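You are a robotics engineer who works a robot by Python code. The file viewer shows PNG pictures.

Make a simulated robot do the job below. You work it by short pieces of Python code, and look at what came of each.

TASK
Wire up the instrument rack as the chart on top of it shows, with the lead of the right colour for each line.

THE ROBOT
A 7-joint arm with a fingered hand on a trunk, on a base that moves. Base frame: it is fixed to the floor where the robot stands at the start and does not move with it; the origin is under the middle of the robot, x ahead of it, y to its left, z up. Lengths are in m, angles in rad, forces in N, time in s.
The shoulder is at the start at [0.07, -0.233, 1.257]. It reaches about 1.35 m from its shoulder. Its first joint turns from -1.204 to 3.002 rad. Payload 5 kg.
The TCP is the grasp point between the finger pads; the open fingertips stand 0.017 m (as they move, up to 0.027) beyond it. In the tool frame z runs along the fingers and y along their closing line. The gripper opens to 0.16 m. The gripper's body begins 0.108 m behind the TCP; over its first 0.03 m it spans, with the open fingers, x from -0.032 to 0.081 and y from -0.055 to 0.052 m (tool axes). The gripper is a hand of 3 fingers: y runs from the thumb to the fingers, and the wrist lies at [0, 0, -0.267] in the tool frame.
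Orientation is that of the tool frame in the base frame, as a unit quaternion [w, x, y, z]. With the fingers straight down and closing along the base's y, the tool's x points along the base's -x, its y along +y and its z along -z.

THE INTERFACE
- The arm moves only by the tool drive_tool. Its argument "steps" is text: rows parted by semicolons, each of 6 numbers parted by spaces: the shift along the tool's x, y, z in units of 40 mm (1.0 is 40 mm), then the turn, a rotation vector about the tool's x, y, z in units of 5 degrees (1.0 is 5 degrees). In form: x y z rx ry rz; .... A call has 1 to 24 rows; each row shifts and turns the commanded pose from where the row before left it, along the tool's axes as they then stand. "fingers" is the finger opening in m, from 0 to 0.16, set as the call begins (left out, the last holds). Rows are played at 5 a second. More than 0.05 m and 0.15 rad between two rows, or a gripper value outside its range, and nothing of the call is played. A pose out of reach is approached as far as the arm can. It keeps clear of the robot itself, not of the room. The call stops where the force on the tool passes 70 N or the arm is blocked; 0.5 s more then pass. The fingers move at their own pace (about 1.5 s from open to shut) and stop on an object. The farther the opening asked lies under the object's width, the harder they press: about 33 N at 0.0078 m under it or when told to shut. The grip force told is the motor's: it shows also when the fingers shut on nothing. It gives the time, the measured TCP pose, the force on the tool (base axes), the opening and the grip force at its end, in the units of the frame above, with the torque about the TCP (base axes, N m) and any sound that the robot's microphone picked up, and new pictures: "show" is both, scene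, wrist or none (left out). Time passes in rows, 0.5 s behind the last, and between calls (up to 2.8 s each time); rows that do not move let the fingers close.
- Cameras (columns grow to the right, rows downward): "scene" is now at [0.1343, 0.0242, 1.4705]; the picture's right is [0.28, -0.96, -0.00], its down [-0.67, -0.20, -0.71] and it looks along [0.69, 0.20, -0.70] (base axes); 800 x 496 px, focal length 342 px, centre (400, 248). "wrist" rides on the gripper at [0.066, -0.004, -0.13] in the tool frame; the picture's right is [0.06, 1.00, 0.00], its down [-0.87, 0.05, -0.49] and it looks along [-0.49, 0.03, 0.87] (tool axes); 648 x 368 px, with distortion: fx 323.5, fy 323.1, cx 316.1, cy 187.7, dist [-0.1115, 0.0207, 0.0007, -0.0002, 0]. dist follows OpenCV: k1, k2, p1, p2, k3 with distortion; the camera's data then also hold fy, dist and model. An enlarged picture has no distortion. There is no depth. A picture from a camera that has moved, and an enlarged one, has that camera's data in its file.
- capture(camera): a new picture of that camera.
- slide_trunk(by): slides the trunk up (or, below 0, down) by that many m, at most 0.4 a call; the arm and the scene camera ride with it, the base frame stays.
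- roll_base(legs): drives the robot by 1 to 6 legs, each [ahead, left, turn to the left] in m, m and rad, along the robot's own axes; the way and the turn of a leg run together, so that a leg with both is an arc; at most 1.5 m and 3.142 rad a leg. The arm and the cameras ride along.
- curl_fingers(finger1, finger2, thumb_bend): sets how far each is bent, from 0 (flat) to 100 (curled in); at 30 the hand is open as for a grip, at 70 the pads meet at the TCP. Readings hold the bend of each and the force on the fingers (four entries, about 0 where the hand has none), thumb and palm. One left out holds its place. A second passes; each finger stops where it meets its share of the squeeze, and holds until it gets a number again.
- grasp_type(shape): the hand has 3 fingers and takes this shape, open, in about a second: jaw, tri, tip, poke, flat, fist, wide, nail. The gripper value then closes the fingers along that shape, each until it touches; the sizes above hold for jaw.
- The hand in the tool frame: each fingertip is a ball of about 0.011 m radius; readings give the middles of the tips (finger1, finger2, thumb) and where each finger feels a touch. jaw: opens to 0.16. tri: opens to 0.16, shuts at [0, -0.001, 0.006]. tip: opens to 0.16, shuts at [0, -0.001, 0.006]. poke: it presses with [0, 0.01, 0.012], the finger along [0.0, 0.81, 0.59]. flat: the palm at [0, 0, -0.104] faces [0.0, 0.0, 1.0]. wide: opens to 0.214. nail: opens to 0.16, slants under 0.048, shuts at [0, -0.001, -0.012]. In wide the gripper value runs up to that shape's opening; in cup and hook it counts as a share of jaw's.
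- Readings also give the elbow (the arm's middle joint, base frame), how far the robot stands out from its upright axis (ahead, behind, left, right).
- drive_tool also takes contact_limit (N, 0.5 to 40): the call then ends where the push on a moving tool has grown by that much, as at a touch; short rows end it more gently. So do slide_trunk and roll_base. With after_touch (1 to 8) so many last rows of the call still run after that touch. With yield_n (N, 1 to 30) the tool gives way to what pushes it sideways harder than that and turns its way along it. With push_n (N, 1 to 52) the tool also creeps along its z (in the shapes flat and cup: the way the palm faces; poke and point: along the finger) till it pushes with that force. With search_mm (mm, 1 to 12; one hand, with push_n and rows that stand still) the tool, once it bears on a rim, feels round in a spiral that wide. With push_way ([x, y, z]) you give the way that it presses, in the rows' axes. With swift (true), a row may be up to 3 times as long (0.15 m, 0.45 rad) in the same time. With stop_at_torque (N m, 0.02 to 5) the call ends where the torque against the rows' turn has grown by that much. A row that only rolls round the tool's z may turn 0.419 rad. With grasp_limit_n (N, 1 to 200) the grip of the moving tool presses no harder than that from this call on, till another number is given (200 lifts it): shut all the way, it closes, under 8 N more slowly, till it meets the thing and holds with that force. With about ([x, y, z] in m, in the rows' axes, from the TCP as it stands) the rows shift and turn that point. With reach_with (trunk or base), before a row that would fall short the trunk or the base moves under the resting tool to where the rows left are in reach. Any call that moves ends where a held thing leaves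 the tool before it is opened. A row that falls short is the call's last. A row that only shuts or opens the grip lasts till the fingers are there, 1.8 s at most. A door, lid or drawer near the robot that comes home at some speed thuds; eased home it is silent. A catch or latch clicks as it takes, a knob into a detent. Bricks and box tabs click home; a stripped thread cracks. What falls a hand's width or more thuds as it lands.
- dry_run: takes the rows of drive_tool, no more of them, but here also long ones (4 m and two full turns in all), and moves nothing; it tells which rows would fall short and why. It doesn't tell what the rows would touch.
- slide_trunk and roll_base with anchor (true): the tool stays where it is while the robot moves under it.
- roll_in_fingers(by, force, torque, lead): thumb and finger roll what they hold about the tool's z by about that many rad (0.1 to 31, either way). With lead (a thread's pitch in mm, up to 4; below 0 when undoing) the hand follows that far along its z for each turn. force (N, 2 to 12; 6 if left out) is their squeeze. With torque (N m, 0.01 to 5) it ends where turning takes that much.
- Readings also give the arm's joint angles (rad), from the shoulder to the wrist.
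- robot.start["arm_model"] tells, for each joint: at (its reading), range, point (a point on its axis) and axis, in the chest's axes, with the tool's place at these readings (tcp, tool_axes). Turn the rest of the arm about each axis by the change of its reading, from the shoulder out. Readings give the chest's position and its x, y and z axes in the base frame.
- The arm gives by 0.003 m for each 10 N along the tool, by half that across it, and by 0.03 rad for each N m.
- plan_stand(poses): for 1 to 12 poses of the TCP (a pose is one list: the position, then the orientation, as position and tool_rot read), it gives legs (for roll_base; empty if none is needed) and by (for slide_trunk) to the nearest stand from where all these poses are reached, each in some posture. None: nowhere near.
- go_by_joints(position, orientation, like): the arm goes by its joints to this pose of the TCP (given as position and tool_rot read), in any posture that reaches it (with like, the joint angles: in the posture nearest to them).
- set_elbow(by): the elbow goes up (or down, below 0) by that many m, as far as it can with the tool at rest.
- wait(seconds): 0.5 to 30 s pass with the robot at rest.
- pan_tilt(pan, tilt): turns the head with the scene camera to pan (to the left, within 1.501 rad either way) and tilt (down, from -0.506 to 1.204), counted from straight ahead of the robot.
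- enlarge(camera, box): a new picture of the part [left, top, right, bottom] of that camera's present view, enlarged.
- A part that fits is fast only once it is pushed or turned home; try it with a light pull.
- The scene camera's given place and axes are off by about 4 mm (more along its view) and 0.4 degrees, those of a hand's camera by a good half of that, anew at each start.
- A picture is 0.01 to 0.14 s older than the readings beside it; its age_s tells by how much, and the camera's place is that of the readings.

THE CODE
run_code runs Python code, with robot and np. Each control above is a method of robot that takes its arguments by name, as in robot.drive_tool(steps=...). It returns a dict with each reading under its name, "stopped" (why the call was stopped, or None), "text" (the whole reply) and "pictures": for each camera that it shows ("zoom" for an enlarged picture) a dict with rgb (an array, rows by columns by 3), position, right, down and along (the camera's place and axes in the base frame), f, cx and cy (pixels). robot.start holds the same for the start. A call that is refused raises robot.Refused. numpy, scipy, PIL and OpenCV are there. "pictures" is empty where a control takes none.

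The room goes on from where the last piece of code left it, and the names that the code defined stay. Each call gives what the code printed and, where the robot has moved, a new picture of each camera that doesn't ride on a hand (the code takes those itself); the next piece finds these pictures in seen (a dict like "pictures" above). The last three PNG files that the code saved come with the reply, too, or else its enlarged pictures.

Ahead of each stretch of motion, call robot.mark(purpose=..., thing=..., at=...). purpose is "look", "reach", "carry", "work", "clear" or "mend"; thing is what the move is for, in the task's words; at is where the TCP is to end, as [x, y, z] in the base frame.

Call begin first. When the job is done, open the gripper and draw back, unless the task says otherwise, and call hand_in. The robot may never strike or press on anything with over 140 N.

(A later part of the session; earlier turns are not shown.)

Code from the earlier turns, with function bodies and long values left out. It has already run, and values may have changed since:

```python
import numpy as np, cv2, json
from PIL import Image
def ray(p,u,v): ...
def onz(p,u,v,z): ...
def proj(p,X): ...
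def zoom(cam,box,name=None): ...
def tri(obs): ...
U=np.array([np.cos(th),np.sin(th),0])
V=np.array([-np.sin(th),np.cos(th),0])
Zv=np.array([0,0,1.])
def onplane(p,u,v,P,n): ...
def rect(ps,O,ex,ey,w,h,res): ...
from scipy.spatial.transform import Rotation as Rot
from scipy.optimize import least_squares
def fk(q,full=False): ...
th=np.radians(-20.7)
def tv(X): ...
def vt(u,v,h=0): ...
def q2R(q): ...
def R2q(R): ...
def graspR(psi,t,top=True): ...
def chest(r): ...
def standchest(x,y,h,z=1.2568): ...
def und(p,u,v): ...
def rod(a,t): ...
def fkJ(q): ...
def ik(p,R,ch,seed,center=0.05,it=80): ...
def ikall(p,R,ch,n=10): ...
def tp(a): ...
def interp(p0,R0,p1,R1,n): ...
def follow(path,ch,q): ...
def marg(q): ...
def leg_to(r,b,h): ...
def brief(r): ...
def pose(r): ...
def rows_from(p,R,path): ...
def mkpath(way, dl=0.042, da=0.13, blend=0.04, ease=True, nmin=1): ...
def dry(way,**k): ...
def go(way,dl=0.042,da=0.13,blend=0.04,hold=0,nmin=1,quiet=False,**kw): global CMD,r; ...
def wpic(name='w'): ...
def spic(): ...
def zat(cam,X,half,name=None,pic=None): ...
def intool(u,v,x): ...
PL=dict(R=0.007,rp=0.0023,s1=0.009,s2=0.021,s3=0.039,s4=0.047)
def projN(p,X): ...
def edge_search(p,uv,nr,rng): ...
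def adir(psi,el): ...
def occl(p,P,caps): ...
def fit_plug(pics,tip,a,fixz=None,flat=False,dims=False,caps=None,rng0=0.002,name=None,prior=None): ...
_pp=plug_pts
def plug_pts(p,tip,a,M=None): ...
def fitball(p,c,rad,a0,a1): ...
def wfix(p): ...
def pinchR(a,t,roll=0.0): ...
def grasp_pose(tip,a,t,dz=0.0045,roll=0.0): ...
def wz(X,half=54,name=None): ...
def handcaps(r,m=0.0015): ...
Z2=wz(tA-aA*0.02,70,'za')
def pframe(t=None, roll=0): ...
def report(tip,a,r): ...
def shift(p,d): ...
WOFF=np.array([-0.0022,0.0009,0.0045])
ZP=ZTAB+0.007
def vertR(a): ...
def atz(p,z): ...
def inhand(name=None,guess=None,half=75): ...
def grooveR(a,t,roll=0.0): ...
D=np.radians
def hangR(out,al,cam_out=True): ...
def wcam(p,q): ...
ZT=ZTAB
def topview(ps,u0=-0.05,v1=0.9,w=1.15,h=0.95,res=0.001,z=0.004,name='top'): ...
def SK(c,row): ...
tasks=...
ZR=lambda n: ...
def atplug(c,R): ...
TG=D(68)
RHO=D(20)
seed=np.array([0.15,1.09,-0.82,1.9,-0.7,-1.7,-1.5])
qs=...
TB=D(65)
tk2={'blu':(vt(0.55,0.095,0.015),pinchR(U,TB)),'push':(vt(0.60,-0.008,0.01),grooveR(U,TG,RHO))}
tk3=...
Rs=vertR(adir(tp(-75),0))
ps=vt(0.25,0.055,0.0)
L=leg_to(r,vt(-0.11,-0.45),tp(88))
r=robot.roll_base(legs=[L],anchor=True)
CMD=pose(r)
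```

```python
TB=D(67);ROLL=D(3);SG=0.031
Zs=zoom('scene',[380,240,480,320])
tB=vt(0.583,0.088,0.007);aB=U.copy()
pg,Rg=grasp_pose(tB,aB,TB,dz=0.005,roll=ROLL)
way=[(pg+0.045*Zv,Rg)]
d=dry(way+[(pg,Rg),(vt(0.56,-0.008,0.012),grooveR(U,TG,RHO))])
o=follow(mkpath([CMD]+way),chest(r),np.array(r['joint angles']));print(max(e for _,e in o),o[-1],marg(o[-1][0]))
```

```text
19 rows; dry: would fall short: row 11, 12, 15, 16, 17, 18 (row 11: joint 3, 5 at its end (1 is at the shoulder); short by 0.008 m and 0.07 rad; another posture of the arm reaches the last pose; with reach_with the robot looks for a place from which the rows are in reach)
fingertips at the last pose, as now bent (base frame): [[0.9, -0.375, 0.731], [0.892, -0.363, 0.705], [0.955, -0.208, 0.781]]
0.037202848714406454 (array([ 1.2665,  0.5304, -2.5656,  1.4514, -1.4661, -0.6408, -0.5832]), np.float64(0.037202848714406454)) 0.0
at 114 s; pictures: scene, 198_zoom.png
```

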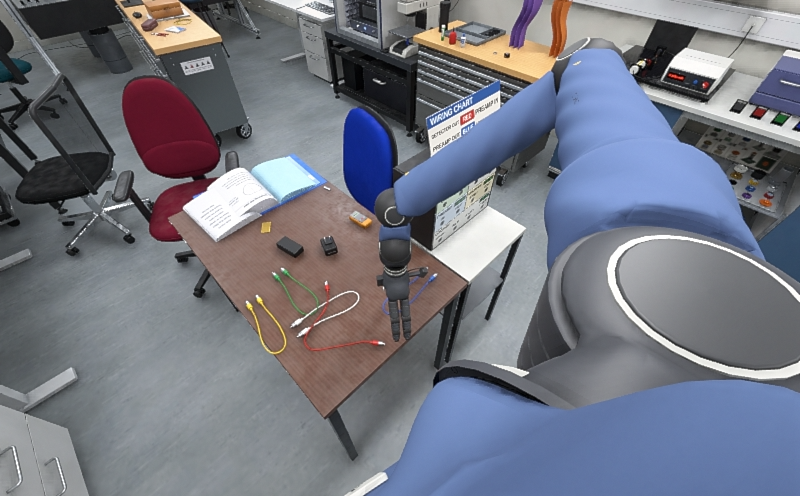

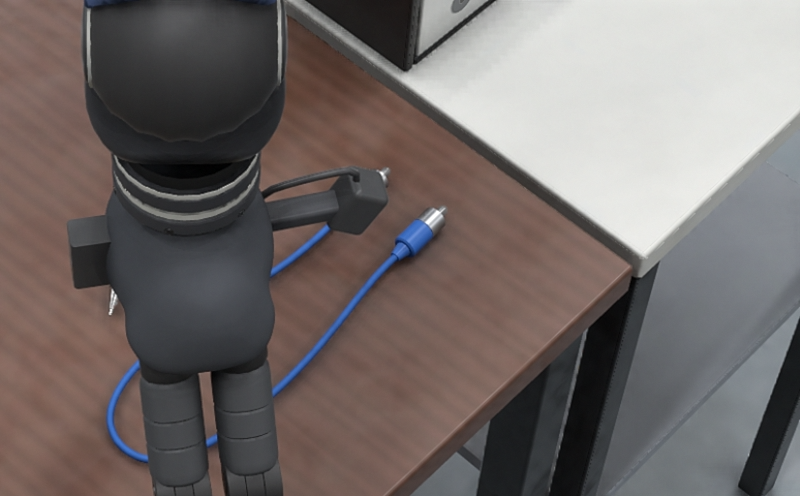

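```python
def jpath(q0_,q1_,ch,n=8):
    for k in np.linspace(0,1,n):
        p,R,J,pts=fkJ(q0_+(q1_-q0_)*k);print('  tcp',tv(ch[1]@p+ch[0]),'wrist',tv(ch[1]@pts[4]+ch[0]),'elbow',tv(ch[1]@pts[3]+ch[0]))
ph=pg+0.10*Zv-0.01*U
qT,e=ik(ph,Rg,chest(r),seed,center=0.04,it=80);print(qT,e,marg(qT))
jpath(np.array(r['joint angles']),qT,chest(r))
```

```text
[ 0.1406  0.8316 -0.6476  1.7018 -0.677  -2.0046 -2.3726] 3.963759551400255e-16 0.0025149178895422786
  tcp [0.3331 0.0404 0.1399] wrist [0.3565 0.0632 0.4948] elbow [ 0.6379 -0.133   0.7472]
  tcp [0.3145 0.1223 0.125 ] wrist [0.3283 0.085  0.4715] elbow [ 0.6243 -0.1217  0.6974]
  tcp [0.3043 0.1887 0.1206] wrist [0.3051 0.1005 0.4464] elbow [ 0.6101 -0.1221  0.6434]
  tcp [0.3125 0.2337 0.122 ] wrist [0.2903 0.1096 0.4195] elbow [ 0.5956 -0.1351  0.5879]
  tcp [0.3441 0.2511 0.1241] wrist [0.287  0.1115 0.39  ] elbow [ 0.5809 -0.1612  0.5337]
  tcp [0.3981 0.2352 0.1234] wrist [0.2974 0.1046 0.3571] elbow [ 0.5663 -0.2004  0.4838]
  tcp [0.4671 0.1816 0.1206] wrist [0.3224 0.0862 0.3206] elbow [ 0.5519 -0.2517  0.4412]
  tcp [0.5396 0.0909 0.1208] wrist [0.3619 0.0526 0.2815] elbow [ 0.5378 -0.3139  0.4085]
at 114 s; pictures: none, as the robot has not moved
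```

```python
def ikfix(p,R,ch,q,j=2,it=30):
    pc=ch[1].T@(np.array(p)-ch[0]);Rc=ch[1].T@R;q=np.array(q,float);fr=np.ones(7);fr[j]=0
    for k in range(it):
        a,B,J,_=fkJ(q);e=np.r_[pc-a,0.3*Rot.from_matrix(Rc@B.T).as_rotvec()];n=np.linalg.norm(e)
        if n<1e-5:break
        Jf=J*fr;dq=Jf.T@np.linalg.solve(Jf@Jf.T+1e-5*np.eye(6),e);m=np.abs(dq).max();q=q+dq*min(1,0.3/m)
    return q,n
def family(p,R,ch,q0_,step=0.12,n=60,show=True):
    q,e=ik(p,R,ch,q0_,center=0.0,it=80);out=[]
    pc=ch[1].T@(np.array(p)-ch[0]);Rc=ch[1].T@R
    def corr(q):
        for _ in range(12):
            a,B,J,_2=fkJ(q);e=np.r_[pc-a,0.3*Rot.from_matrix(Rc@B.T).as_rotvec()]
            if np.linalg.norm(e)<1e-5:break
            q=q+J.T@np.linalg.solve(J@J.T+1e-6*np.eye(6),e)
        return q
    q=corr(q);nv0=np.linalg.svd(fkJ(q)[2])[2][-1]
    for sg in (1,-1):
        qq=q.copy();nv=nv0*sg;L=[]
        for k in range(n):
            v=np.linalg.svd(fkJ(qq)[2])[2][-1];nv=v*np.sign(v@nv);qq=corr(qq+nv*step);L.append(qq)
            if marg(qq)<-0.5:break
        out=out+L if sg==-1 else L[::-1]+[q]
    if show:
        for qq in out[::3]:print('  %.2f'%marg(qq),qq,tv(ch[1]@fkJ(qq)[3][3]+ch[0]))
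    return out
for nm,(p,R) in dict(hover=(pg+0.045*Zv,Rg),push=(vt(0.58,-0.008,0.012),grooveR(U,TG,RHO))).items():
    print(nm);family(p,R,chest(r),seed)
```

```text
hover
  -0.55 [ 0.0866  0.247   0.1825  1.3508 -1.9226 -2.5572 -1.789 ] [ 0.2812 -0.3072  0.2594]
  -0.37 [ 0.0732  0.385  -0.0263  1.394  -1.7465 -2.3748 -1.7803] [ 0.3472 -0.3175  0.2799]
  -0.20 [ 0.0832  0.5175 -0.2258  1.4403 -1.544  -2.2116 -1.82  ] [ 0.4079 -0.3175  0.3088]
  -0.08 [ 0.1093  0.6333 -0.408   1.4875 -1.3115 -2.0833 -1.9127] [ 0.4581 -0.3118  0.341 ]
  0.01 [ 0.1444  0.7277 -0.5706  1.5308 -1.0571 -1.9948 -2.047 ] [ 0.4966 -0.304   0.372 ]
  0.07 [ 0.1873  0.8026 -0.7218  1.5659 -0.7925 -1.9388 -2.2041] [ 0.5252 -0.2948  0.3999]
  0.10 [ 0.2406  0.8608 -0.8719  1.5912 -0.5253 -1.9054 -2.3701] [ 0.5463 -0.2833  0.4245]
  0.12 [ 0.3067  0.9037 -1.0279  1.606  -0.26   -1.8879 -2.5376] [ 0.561  -0.2686  0.4459]
  0.12 [ 0.3856  0.9314 -1.1921  1.6108  0.0009 -1.8826 -2.7031] [ 0.5702 -0.2504  0.4641]
  0.12 [ 0.475   0.9438 -1.3636  1.6061  0.2568 -1.8878 -2.8655] [ 0.5744 -0.2288  0.4794]
  -0.02 [ 0.5713  0.9408 -1.5409  1.5924  0.5081 -1.9039 -3.0243] [ 0.5737 -0.2037  0.4921]
  -0.18 [ 0.6711  0.9223 -1.7227  1.57    0.7553 -1.933  -3.1783] [ 0.5681 -0.1749  0.503 ]
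  -0.32 [ 0.7723  0.8879 -1.9106  1.5396  0.9972 -1.9796 -3.3236] [ 0.5573 -0.142   0.5131]
  -0.45 [ 0.8737  0.8361 -2.1086  1.5023  1.23   -2.0503 -3.4521] [ 0.5403 -0.1043  0.5237]
push
  -0.53 [-0.0834  0.402   0.0027  1.3564 -1.9941 -2.4822 -0.744 ] [ 0.3544 -0.3989  0.2784]
  -0.37 [-0.066   0.5395 -0.2183  1.3957 -1.8322 -2.3022 -0.7139] [ 0.4166 -0.3907  0.3088]
  -0.18 [-0.0203  0.6654 -0.4375  1.4383 -1.6479 -2.1388 -0.7307] [ 0.4701 -0.372   0.3437]
  -0.00 [ 0.0429  0.7707 -0.6426  1.4838 -1.4322 -2.0078 -0.8055] [ 0.5119 -0.3501  0.3787]
  0.09 [ 0.1095  0.8527 -0.8225  1.5282 -1.1894 -1.9171 -0.9324] [ 0.5424 -0.331   0.4104]
  0.15 [ 0.175   0.9148 -0.9821  1.5665 -0.9322 -1.8602 -1.0901] [ 0.5642 -0.3152  0.4373]
  0.18 [ 0.2427  0.9607 -1.134   1.5959 -0.6703 -1.8258 -1.2605] [ 0.5796 -0.3007  0.4597]
  0.20 [ 0.3161  0.992  -1.2867  1.6157 -0.4079 -1.8063 -1.4344] [ 0.5898 -0.2856  0.4778]
  0.21 [ 0.3952  1.009  -1.4429  1.6257 -0.1468 -1.7972 -1.6084] [ 0.5954 -0.2689  0.4918]
  0.21 [ 0.4775  1.0116 -1.6014  1.6263  0.1132 -1.7967 -1.7817] [ 0.5968 -0.2502  0.5018]
  0.20 [ 0.5592  0.9998 -1.7595  1.6175  0.3731 -1.8046 -1.9549] [ 0.5939 -0.2291  0.5078]
  0.18 [ 0.6373  0.9737 -1.9156  1.5992  0.6336 -1.8224 -2.1278] [ 0.5866 -0.2053  0.5104]
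  0.15 [ 0.711   0.9331 -2.0711  1.5714  0.8936 -1.854  -2.2977] [ 0.5745 -0.1782  0.5101]
  0.10 [ 0.7828  0.8769 -2.2331  1.5347  1.1494 -1.9063 -2.4566] [ 0.5566 -0.1465  0.5083]
  0.02 [ 0.8561  0.802  -2.4133  1.4915  1.3928 -1.9899 -2.5887] [ 0.5312 -0.1086  0.5067]
  -0.15 [ 0.9278  0.7045 -2.6183  1.4464  1.6112 -2.1125 -2.6726] [ 0.4957 -0.0649  0.5059]
  -0.33 [ 0.9848  0.585  -2.8391  1.4036  1.7991 -2.2694 -2.6993] [ 0.4484 -0.0207  0.5038]
  -0.50 [ 1.0145  0.4507 -3.0625  1.364   1.9632 -2.4462 -2.6773] [0.3907 0.0163 0.497 ]
at 114 s; pictures: none, as the robot has not moved
```

```python
for via in [[(vt(0.46,0.03,0.11),pinchR(adir(tp(30),0),D(40),D(15)))],[(vt(0.48,0.04,0.10),pinchR(adir(tp(25),0),D(60),D(10)))],[(vt(0.42,0.02,0.12),pinchR(adir(tp(20),0),D(25),D(40))),(vt(0.52,0.07,0.08),pinchR(adir(tp(20),0),D(60),D(15)))]]:
    d=dry(via+[(pg+0.045*Zv,Rg),(pg,Rg)])
```

```text
20 rows; dry: every row is in reach
fingertips at the last pose, as now bent (base frame): [[0.943, -0.274, 0.802], [0.928, -0.281, 0.777], [0.966, -0.109, 0.727]]
18 rows; dry: would fall short: row 11, 12, 13 (row 11: joint 3, 5 at its end (1 is at the shoulder); short by 0.008 m and 0.105 rad; another posture of the arm reaches the last pose; with reach_with the robot looks for a place from which the rows are in reach)
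fingertips at the last pose, as now bent (base frame): [[0.943, -0.274, 0.802], [0.928, -0.282, 0.777], [0.965, -0.109, 0.726]]
22 rows; dry: every row is in reach
fingertips at the last pose, as now bent (base frame): [[0.943, -0.274, 0.802], [0.928, -0.282, 0.777], [0.965, -0.109, 0.727]]
at 114 s; pictures: scene
```

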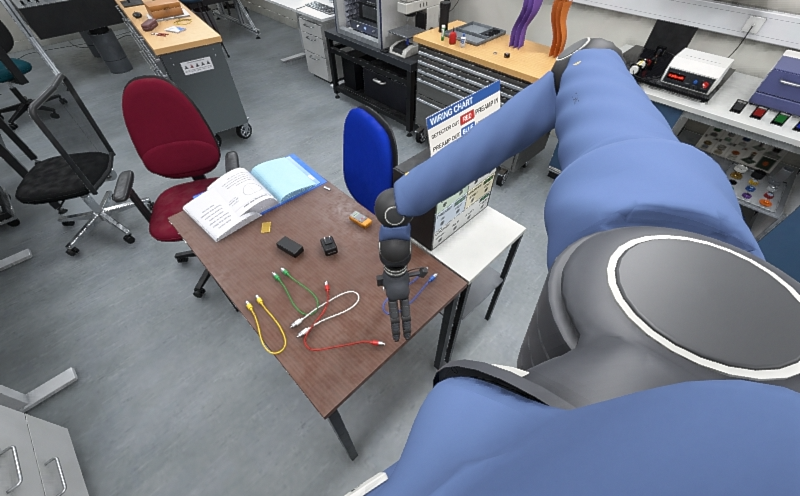

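```python
robot.mark(purpose='reach',thing='blue lead',at=list(map(float,pg)))
go([(vt(0.46,0.03,0.11),pinchR(adir(tp(30),0),D(40),D(15))),(pg+0.04*Zv+0.012*(-V),Rg)],fingers=0.016);print(tv(r['elbow']))
w=wpic();Zq=wz(tB-0.02*U,90,'za')
```

```text
{'time': 119.9, 'stopped': None, 'position': [0.9402, -0.2042, 0.7993], 'tool_rot': [0.196, 0.834, 0.019, 0.516], 'contact_force': [-0.9, 0.2, -0.6], 'wrist_torque': [-0.01, 0.02, 0.0], 'width': 0.0166, 'finger_force': 0.1, 'fingertips': [[0.0149, 0.0191, 0.0065], [-0.0146, 0.0181, 0.0062], [0.0004, -0.0204, 0.0045]], 'finger forces': [0.1, 0.0, 0.0, 0.0, 0.1, 0.0], 'joint angles': [0.119, 0.73, -0.555, 1.545, -1.07, -1.998, -2.026], 'robot x, y, heading': [0.139, -0.4682, 1.175], 'trunk travel left (down, up)': [-0.929, 0.011]}
EXTRA {"joints allow a turn about the tool's z of": [6.283, -1.047]}
err mm [-0.7922 -0.5073 -0.9833] deg [ 0.1362  0.0059 -0.1202]
[ 0.4908 -0.3174  0.3754]
at 120 s; pictures: scene, w.png, za.png
```

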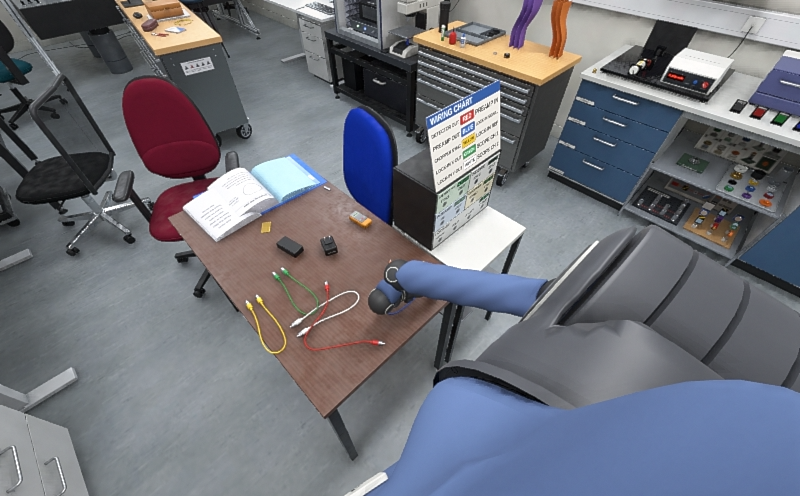

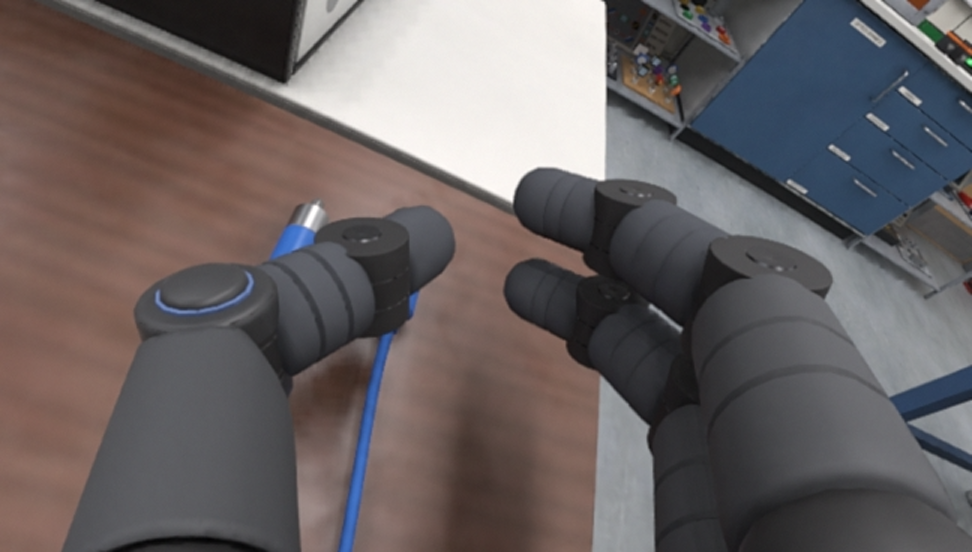

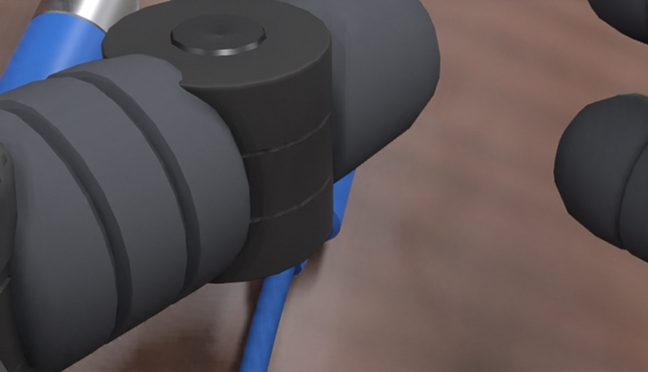

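```python
Wn=wfix(w)
def wp(u,v,z,W=None): 
    W=W or Wn;return onz(W,*und(W,u/1.5,v/1.5),z)
for uv in [(600,380),(592,548),(606,5),(606,165),(288,82)]: print(uv,tv(wp(*uv,ZT)))
print('cord',tv(wp(385,345,ZP-0.001)),tv(wp(347,550,ZT+0.0025)),'cone end',tv(onz(Zq,283,278,ZP)),'rear edge',tv(onz(Zq,338,232,ZP)))
Zi=wz(vt(0.57,0.13,0.007),70,'za')
ti,ai=fit_plug([Zi],wp(320,202,ZP),U,flat=True,fixz=ZP,rng0=0.003,caps=handcaps(r,0),name='f1');print(tv(ti))
Zr=zoom('scene',[410,160,543,250],'zb');Zc=zoom('scene',[400,80,560,190],'zc')
```

```text
(600, 380) [ 0.5664 -0.0054  0.    ]
(592, 548) [ 0.4958 -0.0053  0.    ]
(606, 5) [ 1.0311 -0.0069  0.    ]
(606, 165) [ 0.7287 -0.0063  0.    ]
(288, 82) [0.6617 0.1823 0.    ]
cord [0.5402 0.0903 0.006 ] [0.4735 0.0805 0.0025] cone end [0.5437 0.0902 0.007 ] rear edge [0.5553 0.0844 0.007 ]
plug tip [ 0.9988 -0.1643  0.7465] psi -16.4 el 0.0 n 29 med res px 0.34 
[0.5898 0.1362 0.007 ]
at 120 s; pictures: f1.png, zb.png, zc.png
```

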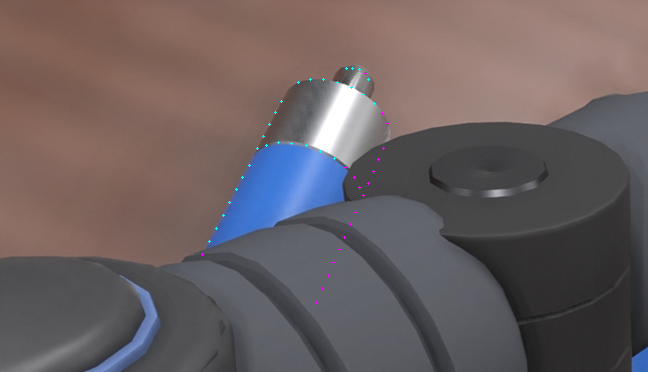

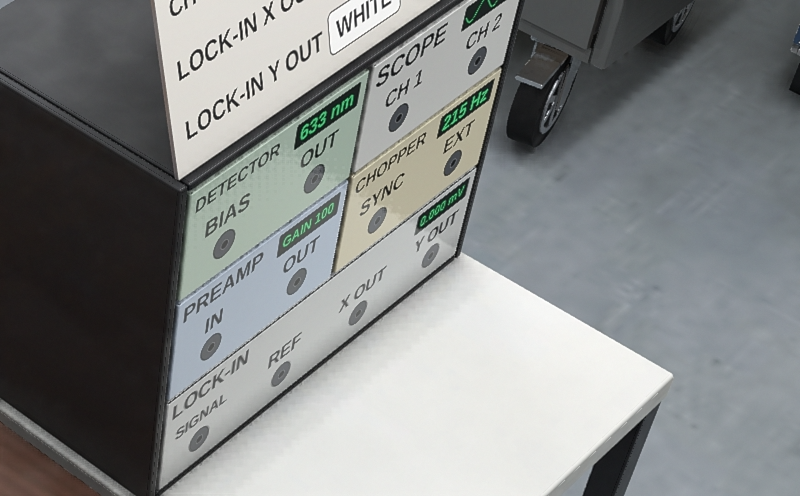

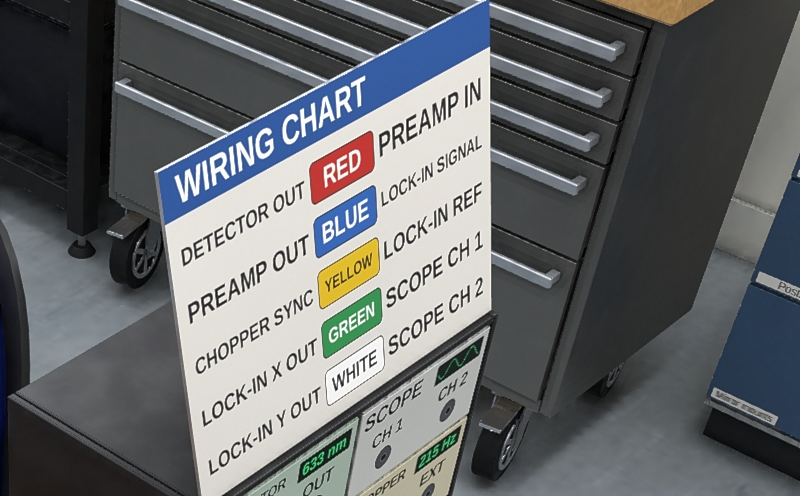

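```python
px={(0,2):(224,243),(1,2):(314,178),(2,2):(399,117),(3,2):(477,60),(0,1):(211,346),(1,1):(297,281),(2,1):(377,220),(3,1):(453,162),(0,0):(199,438),(1,0):(281,373),(2,0):(358,313),(3,0):(431,255)}
def f(x): 
    u_=adir(x[3],0);return np.concatenate([proj(Zr,x[:3]+u_*0.09*c+Zv*0.09*k)-np.array(uv) for (c,k),uv in px.items()])
s=least_squares(f,np.r_[SK(0,0),th]);print(tv(s.x[:3]),np.degrees(s.x[3]-th),np.abs(s.fun).max())
tB=vt(0.5906,0.0937,0.007);aB=adir(tp(4.3),0)
pg,Rg=grasp_pose(tB,aB,TB,dz=0.005,roll=ROLL)
go([(pg+0.016*Zv-0.002*V,Rg)],dl=0.015)
Zq=wz(tB-0.02*U,80,'za')
tB,aB=fit_plug([Zq],tB,aB,flat=True,fixz=ZP,rng0=0.003,caps=handcaps(r,0),name='f1');report(tB,aB,r)
```

```text
[0.6939 0.1839 0.0346] -0.07422615823186486 0.9025302010868472
{'time': 121.0, 'stopped': None, 'position': [0.9519, -0.1942, 0.7746], 'tool_rot': [0.178, 0.832, 0.05, 0.523], 'contact_force': [-0.2, 0.5, -0.3], 'wrist_torque': [-0.01, 0.05, 0.01], 'width': 0.0166, 'finger_force': 0.0, 'fingertips': [[0.0149, 0.0191, 0.0065], [-0.0146, 0.0181, 0.0062], [0.0004, -0.0204, 0.0045]], 'finger forces': [0.0, 0.0, 0.0, 0.0, 0.1, 0.0], 'joint angles': [0.211, 0.77, -0.73, 1.477, -1.133, -1.913, -1.899], 'robot x, y, heading': [0.139, -0.4681, 1.175], 'trunk travel left (down, up)': [-0.929, 0.011]}
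EXTRA {"joints allow a turn about the tool's z of": [6.283, -1.222]}
err mm [-0.7495 -0.207  -1.6833] deg [-0.0049 -0.0412 -0.2318]
plug tip [ 0.9866 -0.2037  0.7465] psi -16.6 el 0.0 n 33 med res px 0.73 
f1 s 21.5 right 12.5 up 44.9 | f2 s 32.3 right 23.0 up 19.5 | th s 35.1 right -18.3 up 19.6 |
at 121 s; pictures: scene, za.png, f1.png
```

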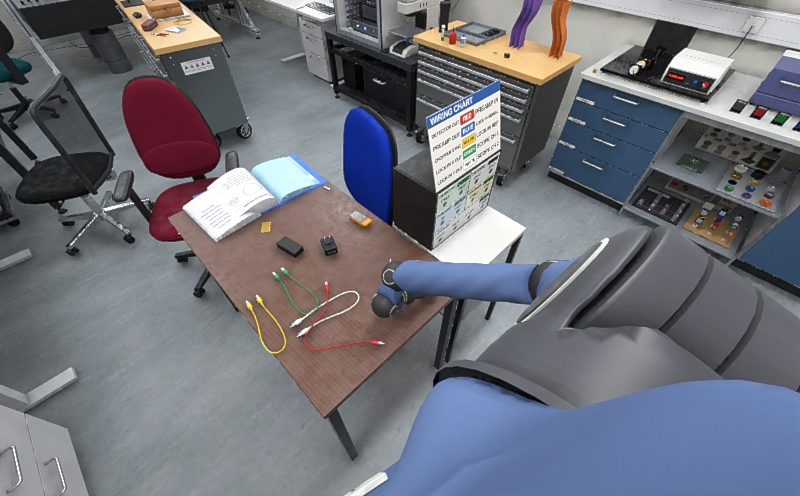

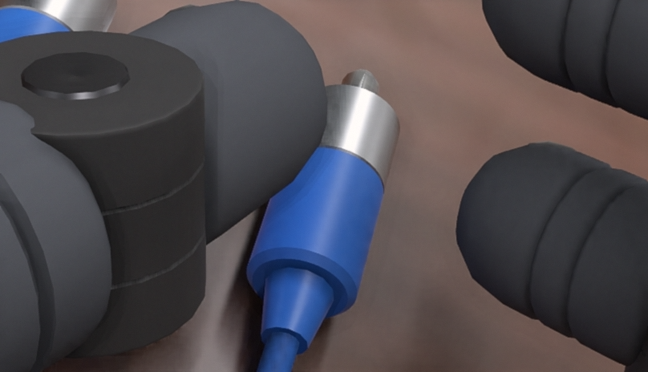

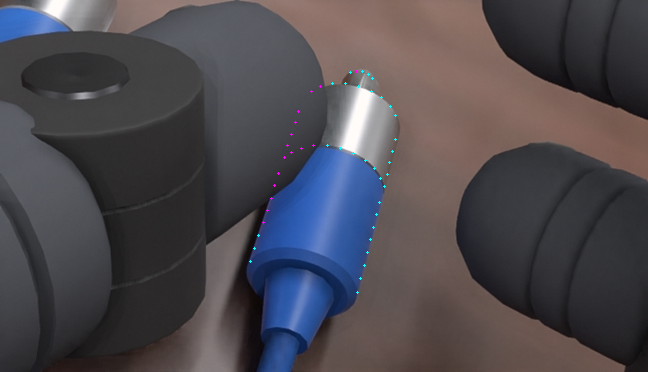

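```python
rt=np.cross(aB,Zv)
pb=CMD[0]+aB*0.003-rt*0.0022
go([(pb-0.008*Zv,Rg),(pb-0.0125*Zv,Rg)],dl=0.006,blend=0,quiet=True)
def push(n,way,F,**k):
    global r,CMD
    r=robot.drive_tool(steps=ZR(n),push_n=F,push_way=[float(x) for x in CMD[1].T@way],**k);CMD=(pose(r)[0],CMD[1]);brief(r)
push(5,-Zv,5)
p_,R_=pose(r);print('touch z',[None if t is None else (p_+R_@np.array(t))[2] for t in r.get('touch',[])])
Zq=wz(tB-0.02*U,80,'za')
t_,a_=fit_plug([Zq],tB,aB,flat=True,rng0=0.003,caps=handcaps(r,0),name='f1');report(t_,a_,r)
tB,aB=fit_plug([Zq],tB,aB,flat=True,fixz=ZP,rng0=0.003,caps=handcaps(r,0));report(tB,aB,r)
```

```text
{'time': 123.4, 'stopped': None, 'position': [0.9568, -0.1923, 0.7622], 'tool_rot': [0.178, 0.832, 0.048, 0.523], 'contact_force': [0.9, 0.3, 3.3], 'wrist_torque': [0.09, -0.06, 0.03], 'width': 0.0156, 'finger_force': 0.0, 'fingertips': [[0.0149, 0.0191, 0.0065], [-0.0146, 0.0181, 0.0062], [-0.0006, -0.0187, 0.005]], 'finger forces': [0.0, 0.0, 0.1, 0.0, 4.0, 0.0], 'joint angles': [0.257, 0.771, -0.803, 1.426, -1.143, -1.873, -1.845], 'robot x, y, heading': [0.1391, -0.4681, 1.175], 'trunk travel left (down, up)': [-0.929, 0.011]}
EXTRA {'mean force': [-0.78, 0.04, 1.53], 'touch': [None, None, [-0.0062, -0.0226, 0.0158]], "joints allow a turn about the tool's z of": [6.283, -1.222]}
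touch z [None, None, np.float64(0.7429254500915737)]
plug tip [ 0.9857 -0.2033  0.7479] psi -17.0 el 0.0 n 39 med res px 0.35 
f1 s 16.3 right 9.6 up 31.1 | f2 s 27.1 right 20.1 up 5.7 | th s 29.6 right -19.2 up 5.4 | 
plug tip [ 0.987  -0.204   0.7465] psi -16.7 el 0.0 n 39 med res px 0.57 
f1 s 17.9 right 9.3 up 32.5 | f2 s 28.7 right 19.7 up 7.1 | th s 31.0 right -19.6 up 6.7 |
at 124 s; pictures: scene, za.png, f1.png
```

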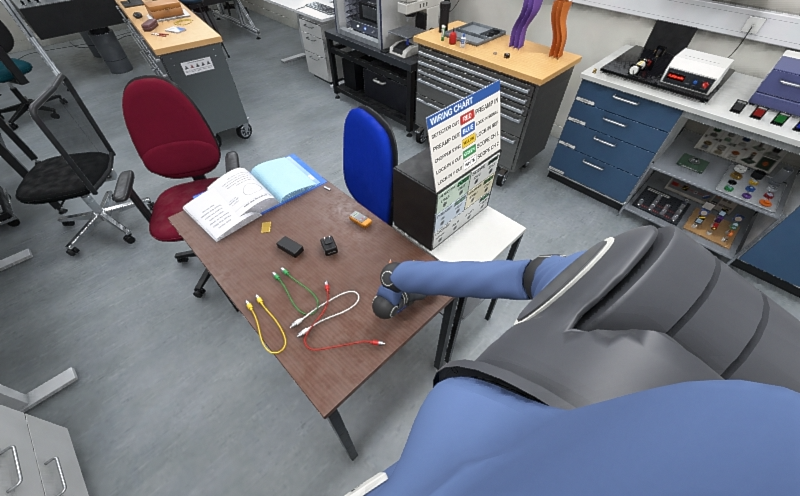

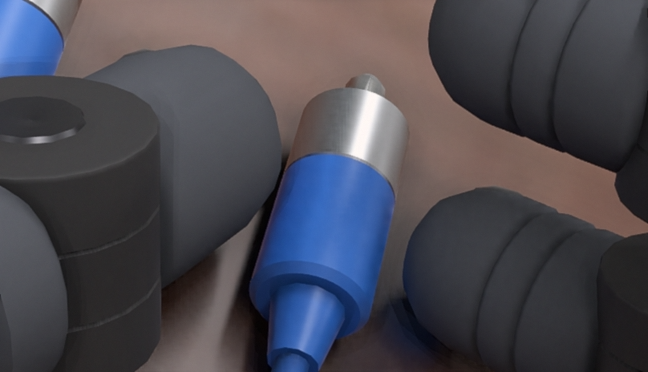

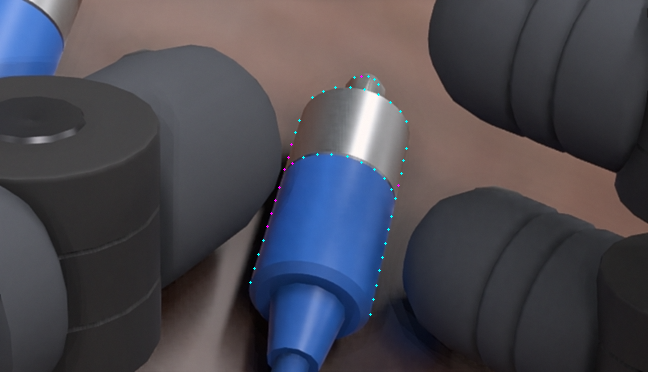

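```python
tB,aB=t_,a_
go([(CMD[0]-aB*0.0025,Rg)],nmin=1,quiet=True)
push(5,-Zv,5,fingers=0.0,grasp_limit_n=6);report(tB,aB,r);print(r['bend'])
Zq=wz(tB-0.02*U,80,'za')
robot.mark(purpose='carry',thing='blue lead',at=list(map(float,vt(0.58,-0.006,0.012))))
go([(CMD[0]+0.005*Zv,Rg)],nmin=2);report(tB+0.005*Zv,aB,r)
Zq=wz(tB-0.02*U,80,'zb')
```

```text
{'time': 126.0, 'stopped': None, 'position': [0.9552, -0.192, 0.7612], 'tool_rot': [0.179, 0.832, 0.05, 0.523], 'contact_force': [-0.6, 0.5, 4.4], 'wrist_torque': [-0.08, -0.01, -0.02], 'width': 0.0013, 'finger_force': 6.3, 'fingertips': [[0.0148, 0.0041, 0.0044], [-0.0148, 0.0162, 0.0067], [0.0004, -0.0118, 0.004]], 'finger forces': [0.0, 7.9, 0.0, 0.0, 3.7, 0.0], 'joint angles': [0.253, 0.768, -0.798, 1.424, -1.141, -1.88, -1.852], 'robot x, y, heading': [0.1391, -0.4681, 1.175], 'trunk travel left (down, up)': [-0.929, 0.011]}
EXTRA {'mean force': [-0.39, 0.41, 3.87], 'touch': [None, [-0.0179, 0.0113, 0.0142], [-0.0052, -0.0046, 0.0059]], "joints allow a turn about the tool's z of": [6.283, -1.222]}
f1 s 22.5 right -4.0 up 25.6 | f2 s 28.6 right 18.6 up 3.8 | th s 30.6 right -13.0 up 8.0 | 
[72.0, 67.0, 70.0]
{'time': 126.8, 'stopped': None, 'position': [0.955, -0.1918, 0.7636], 'tool_rot': [0.178, 0.832, 0.05, 0.522], 'contact_force': [-0.6, 0.3, -0.2], 'wrist_torque': [0.03, 0.0, 0.0], 'width': 0.0, 'finger_force': 2.7, 'fingertips': [[0.0144, 0.0053, 0.0056], [-0.0148, 0.0162, 0.0067], [0.0002, -0.0117, 0.0056]], 'finger forces': [0.1, 2.5, 0.0, 0.0, 2.6, 0.0], 'joint angles': [0.241, 0.77, -0.78, 1.44, -1.14, -1.885, -1.862], 'robot x, y, heading': [0.1391, -0.4681, 1.175], 'trunk travel left (down, up)': [-0.928, 0.012]}
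EXTRA {'touch': [None, [-0.0133, 0.0067, 0.0079], [-0.0075, -0.0049, 0.0069]], "joints allow a turn about the tool's z of": [6.283, -1.222]}
err mm [-0.2  0.2 -2.6] deg [-0.0108  0.0542 -0.2522]
f1 s 21.5 right -2.9 up 22.6 | f2 s 28.9 right 18.5 up 1.1 | th s 29.5 right -13.0 up 4.6 |
at 127 s; pictures: scene, za.png, zb.png
```

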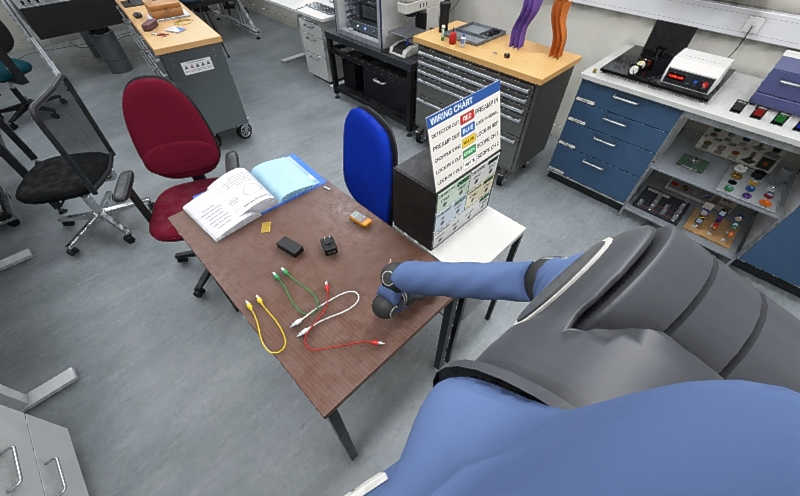

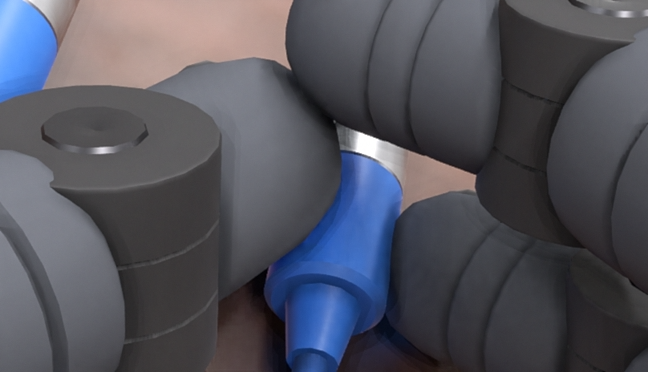

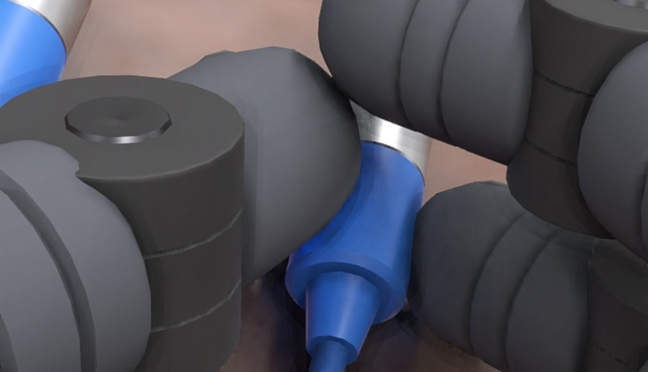

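```python
VE=-0.0054
PCp=np.array([-0.0127,-0.0002,0.0078])
Re=pinchR(U,TB,ROLL)
ce=vt(0.575,VE+0.005,0.0)
pe=atz(ce-Re@PCp,CMD[0][2])
d=dry([(pe,Re)])
go([(CMD[0]+0.003*Zv-0.015*V,CMD[1]),(pe+0.003*Zv+0.01*V,Re),(pe-0.001*Zv,Re)],dl=0.02,blend=0.01)
r=robot.curl_fingers(finger1=64);brief(r);print(r['bend'])
p_,R_=pose(r);c_=p_+R_@PCp
w=wpic();Zq=wz(c_+0.008*U,85,'za')
tB,aB=fit_plug([Zq],c_+0.03*U,U,rng0=0.003,caps=handcaps(r,0),name='f1');report(tB,aB,r);print(tv(tB))
```

```text
4 rows; dry: every row is in reach
fingertips at the last pose, as now bent (base frame): [[0.947, -0.285, 0.777], [0.932, -0.302, 0.755], [0.942, -0.272, 0.759]]
{'time': 128.3, 'stopped': None, 'position': [0.9347, -0.2812, 0.7633], 'tool_rot': [0.196, 0.834, 0.022, 0.515], 'contact_force': [0.2, -0.4, -0.9], 'wrist_torque': [0.03, 0.06, 0.0], 'width': 0.001, 'finger_force': 2.7, 'fingertips': [[0.0144, 0.0053, 0.0056], [-0.0148, 0.0162, 0.0067], [0.0002, -0.0117, 0.0056]], 'finger forces': [0.0, 2.4, 0.0, 0.0, 2.4, 0.0], 'joint angles': [0.044, 0.805, -0.634, 1.559, -1.065, -1.936, -1.895], 'robot x, y, heading': [0.1391, -0.4681, 1.177], 'trunk travel left (down, up)': [-0.928, 0.012]}
EXTRA {'touch': [None, [-0.014, 0.0077, 0.0075], [-0.0075, -0.0051, 0.0064]], "joints allow a turn about the tool's z of": [6.283, -1.222]}
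err mm [-1.0569  0.4101 -1.9   ] deg [-0.0435  0.169   0.1438]
{'time': 129.2, 'stopped': None, 'position': [0.9348, -0.2813, 0.7632], 'tool_rot': [0.197, 0.834, 0.022, 0.515], 'contact_force': [0.5, -0.1, -0.1], 'wrist_torque': [0.01, -0.01, 0.01], 'width': 0.0104, 'finger_force': 2.7, 'fingertips': [[0.0147, 0.0082, 0.0063], [-0.0148, 0.0162, 0.0067], [0.0002, -0.0117, 0.0056]], 'finger forces': [0.1, 2.4, 0.0, 0.1, 2.5, 0.0], 'joint angles': [0.042, 0.803, -0.632, 1.559, -1.065, -1.936, -1.897], 'robot x, y, heading': [0.1391, -0.4681, 1.175], 'trunk travel left (down, up)': [-0.928, 0.012]}
EXTRA {'mean force': [-0.01, -0.08, 0.36], 'touch': [None, [-0.0143, 0.0071, 0.0078], [-0.0071, -0.0051, 0.0061]]}
[71.0, 67.0, 69.0]
plug tip [ 0.9645 -0.2965  0.7491] psi -18.7 el -1.0 n 16 med res px 0.24 
f1 s 21.1 right -2.8 up 26.6 | f2 s 30.1 right 15.7 up 4.0 | th s 29.5 right -15.8 up 7.4 | 
[0.6045 0.0003 0.0096]
at 129 s; pictures: scene, w.png, za.png, f1.png
```

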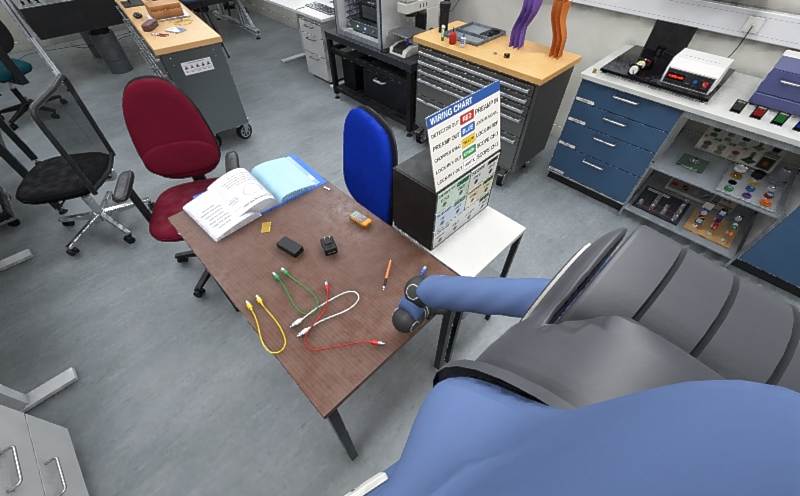

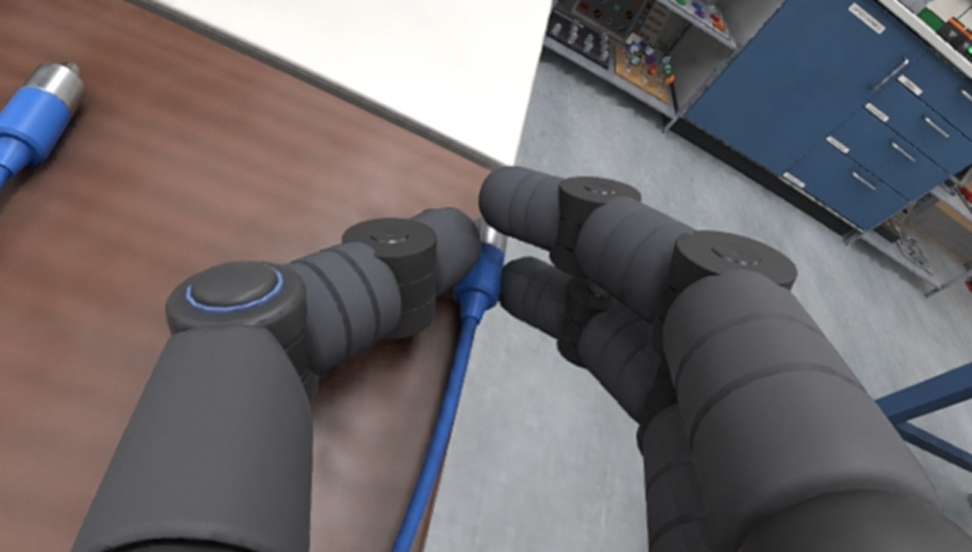

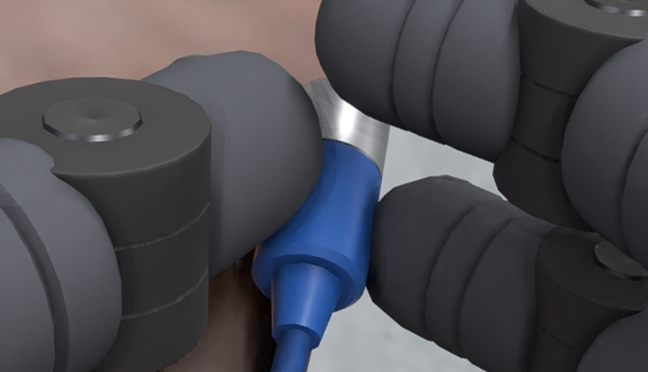

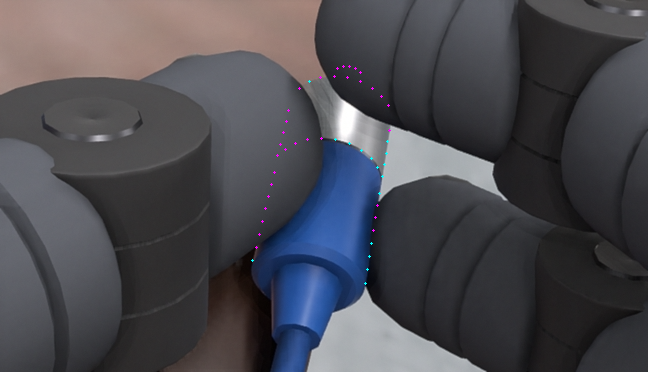

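```python
Z2c=shift(Z2,WOFF-np.array([-0.0026,0.0014,0.0]));Z2c.pop('_g',None)
t2,a2=fit_plug([Z2c],np.array([0.7341,0.403,0.7475]),adir(D(-89.2),0),flat=True,rng0=0.001)
def ringpts(p,tip,a,r_,s,angs):
    c=p['position']-tip;cp=c-(c@a)*a;e1=cp/np.linalg.norm(cp);e2=np.cross(a,e1);ph=np.radians(angs)[:,None]
    return tip-a*s+r_*(e1*np.cos(ph)+e2*np.sin(ph))
im=cv2.resize(Z2c['rgb'],None,fx=2,fy=2,interpolation=cv2.INTER_CUBIC)
for (r_,s_,col) in [(0.007,0.0378,(0,255,255)),(0.0061,0.0387,(255,255,0)),(0.0042,0.0387,(0,255,0))]:
    for q in projN(Z2c,ringpts(Z2c,t2,a2,r_,s_,np.arange(0,360,15))):cv2.circle(im,(int(q[0]*2),int(q[1]*2)),1,col,-1)
Image.fromarray(im[300:,300:1000]).save('f1.png')
w=wpic();Wn=wfix(w)
Ze=wfix(zoom('wrist',[250,190,400,368],'za'));Ze2=wfix(zoom('wrist',[290,60,400,125],'zb'))
```

```text
plug tip [0.7337 0.4029 0.7469] psi -89.1 el -0.0 n 46 med res px 0.40
at 129 s; pictures: w.png, za.png, zb.png
```

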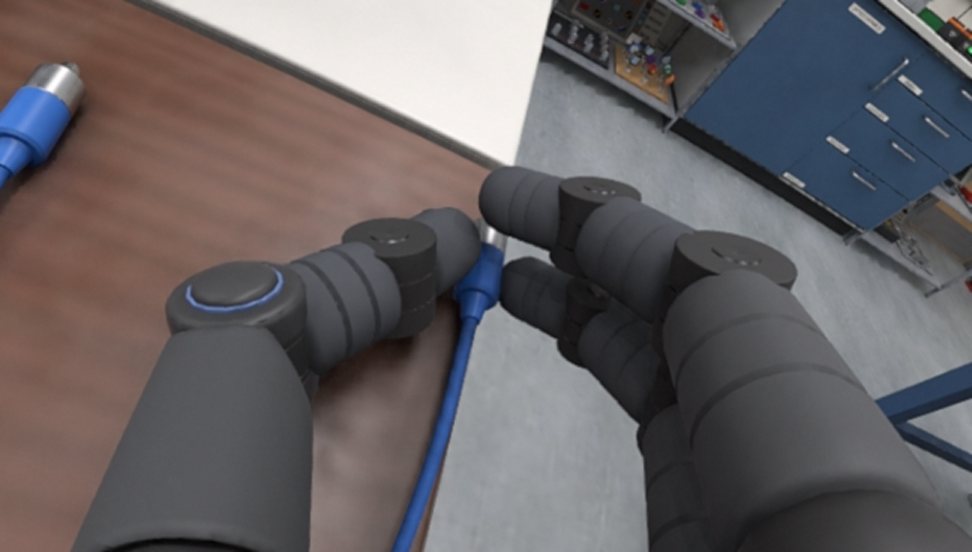

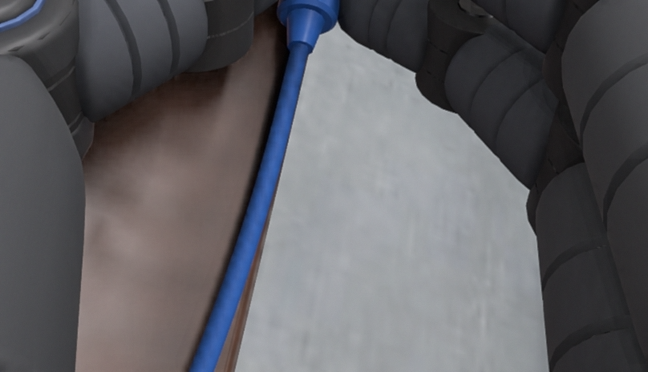

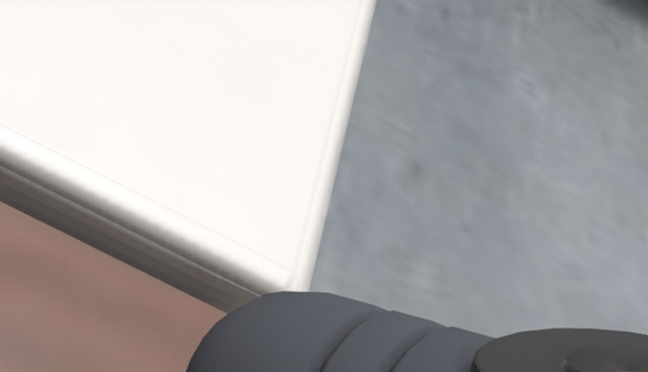

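```python
for uv in [(237,368),(263,250),(290,130)]:print(tv(onz(Ze,*uv,ZT-0.001)))
for uv in [(376,3),(313,288)]:print(tv(onz(Ze2,*uv,ZT-0.001)))
Image.fromarray(im[300:,300:1000]).save('f1.png')
r=robot.wait(seconds=0.5);brief(r);print(r['bend'])
```

```text
[ 0.4971 -0.0073 -0.001 ]
[ 0.5178 -0.007  -0.001 ]
[ 0.5444 -0.0068 -0.001 ]
[ 0.7233 -0.0068 -0.001 ]
[ 0.6538 -0.0073 -0.001 ]
{'time': 129.7, 'stopped': None, 'position': [0.9348, -0.2813, 0.7633], 'tool_rot': [0.197, 0.834, 0.022, 0.515], 'contact_force': [-0.9, -0.6, 0.4], 'wrist_torque': [-0.01, 0.0, -0.03], 'width': 0.0107, 'finger_force': 2.8, 'fingertips': [[0.0148, 0.0085, 0.0061], [-0.0148, 0.0162, 0.0067], [0.0002, -0.0117, 0.0056]], 'finger forces': [0.0, 2.3, 0.1, 0.0, 2.5, 0.0], 'joint angles': [0.042, 0.803, -0.632, 1.559, -1.065, -1.936, -1.899], 'robot x, y, heading': [0.1391, -0.4681, 1.175], 'trunk travel left (down, up)': [-0.928, 0.012]}
EXTRA {'mean force': [0.09, 0.1, 0.09], 'touch': [None, [-0.0142, 0.0077, 0.0082], [-0.0065, -0.0052, 0.0058]]}
[71.0, 67.0, 69.0]
at 130 s; pictures: scene, f1.png
```

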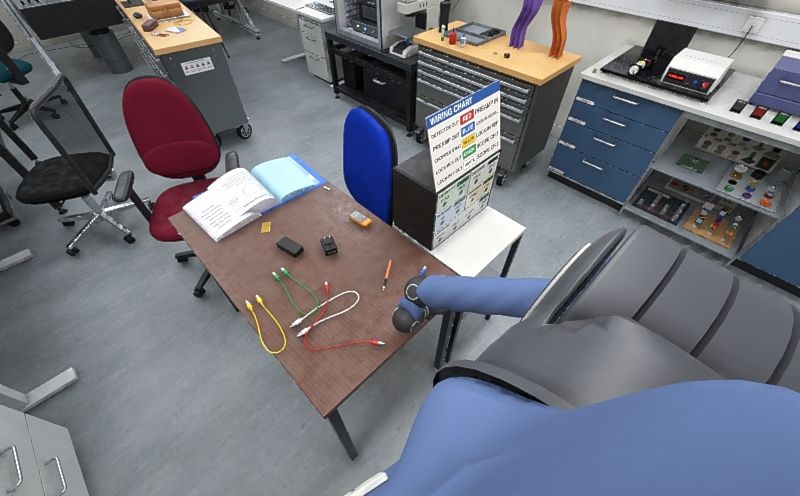

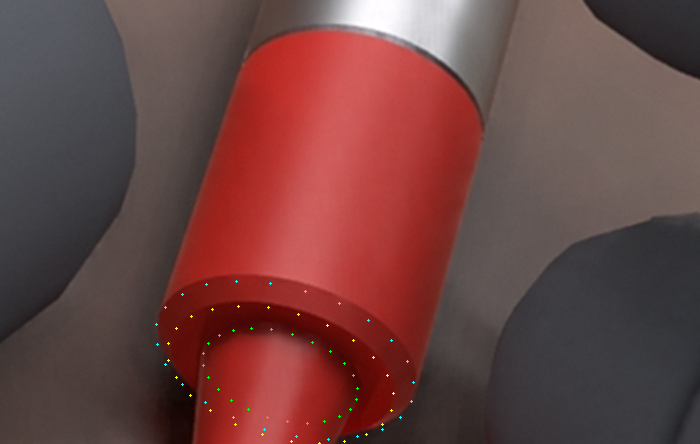

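```python
PL['s3']=0.0372
def plug_pts(p,tip,a,M=None):
    P,Tn,Lb=_pp(p,tip,a,dict(M or PL,s3=0.0385));m=Lb!='pin';P,Tn,Lb=P[m],Tn[m],Lb[m]
    c=p['position']-tip;cp=c-(c@a)*a;e1=cp/np.linalg.norm(cp);e2=np.cross(a,e1);ph=np.radians(np.linspace(-65,65,11))[:,None]
    return np.vstack([P,tip-a*0.0372+0.007*(e1*np.cos(ph)+e2*np.sin(ph))]),np.vstack([Tn,-e1*np.sin(ph)+e2*np.cos(ph)]),np.r_[Lb,['rear']*11]
r=robot.curl_fingers(finger1=58);brief(r);print(r['bend']);print(r['text'][-400:])
Zq=wz(c_+0.008*U,85,'za')
```

```text
{'time': 130.6, 'stopped': None, 'position': [0.9349, -0.2813, 0.7633], 'tool_rot': [0.197, 0.834, 0.022, 0.515], 'contact_force': [-1.0, -0.5, -0.8], 'wrist_torque': [0.01, -0.03, 0.02], 'width': 0.014, 'finger_force': 3.1, 'fingertips': [[0.0148, 0.0129, 0.0066], [-0.0148, 0.0162, 0.0067], [0.0002, -0.0117, 0.0056]], 'finger forces': [0.0, 2.4, 0.0, 0.1, 2.5, 0.1], 'joint angles': [0.042, 0.803, -0.632, 1.559, -1.065, -1.936, -1.897], 'robot x, y, heading': [0.1391, -0.4681, 1.175], 'trunk travel left (down, up)': [-0.928, 0.012]}
EXTRA {'mean force': [-0.26, 0.22, 0.01], 'touch': [None, [-0.0142, 0.0075, 0.0082], [-0.0063, -0.0053, 0.0064]]}
[69.0, 67.0, 69.0]
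, 0.0064]]
joint angles: [0.042, 0.803, -0.632, 1.559, -1.065, -1.936, -1.897]
elbow: [0.7591, -0.5964, 1.1348]
trunk travel left (down, up): [-0.928, 0.012]
robot x, y, heading: [0.1391, -0.4681, 1.175]
stands out: [0.541, 0.28, 0.28, 0.727]
chest position: [0.1483, -0.4671, 1.5374]
chest axes: [[0.382, 0.9242, -0.0021], [-0.9242, 0.382, 0.0051], [0.0055, 0.0, 1.0]]
head pan, tilt: [-0.75, 0.848]
at 131 s; pictures: scene, za.png
```

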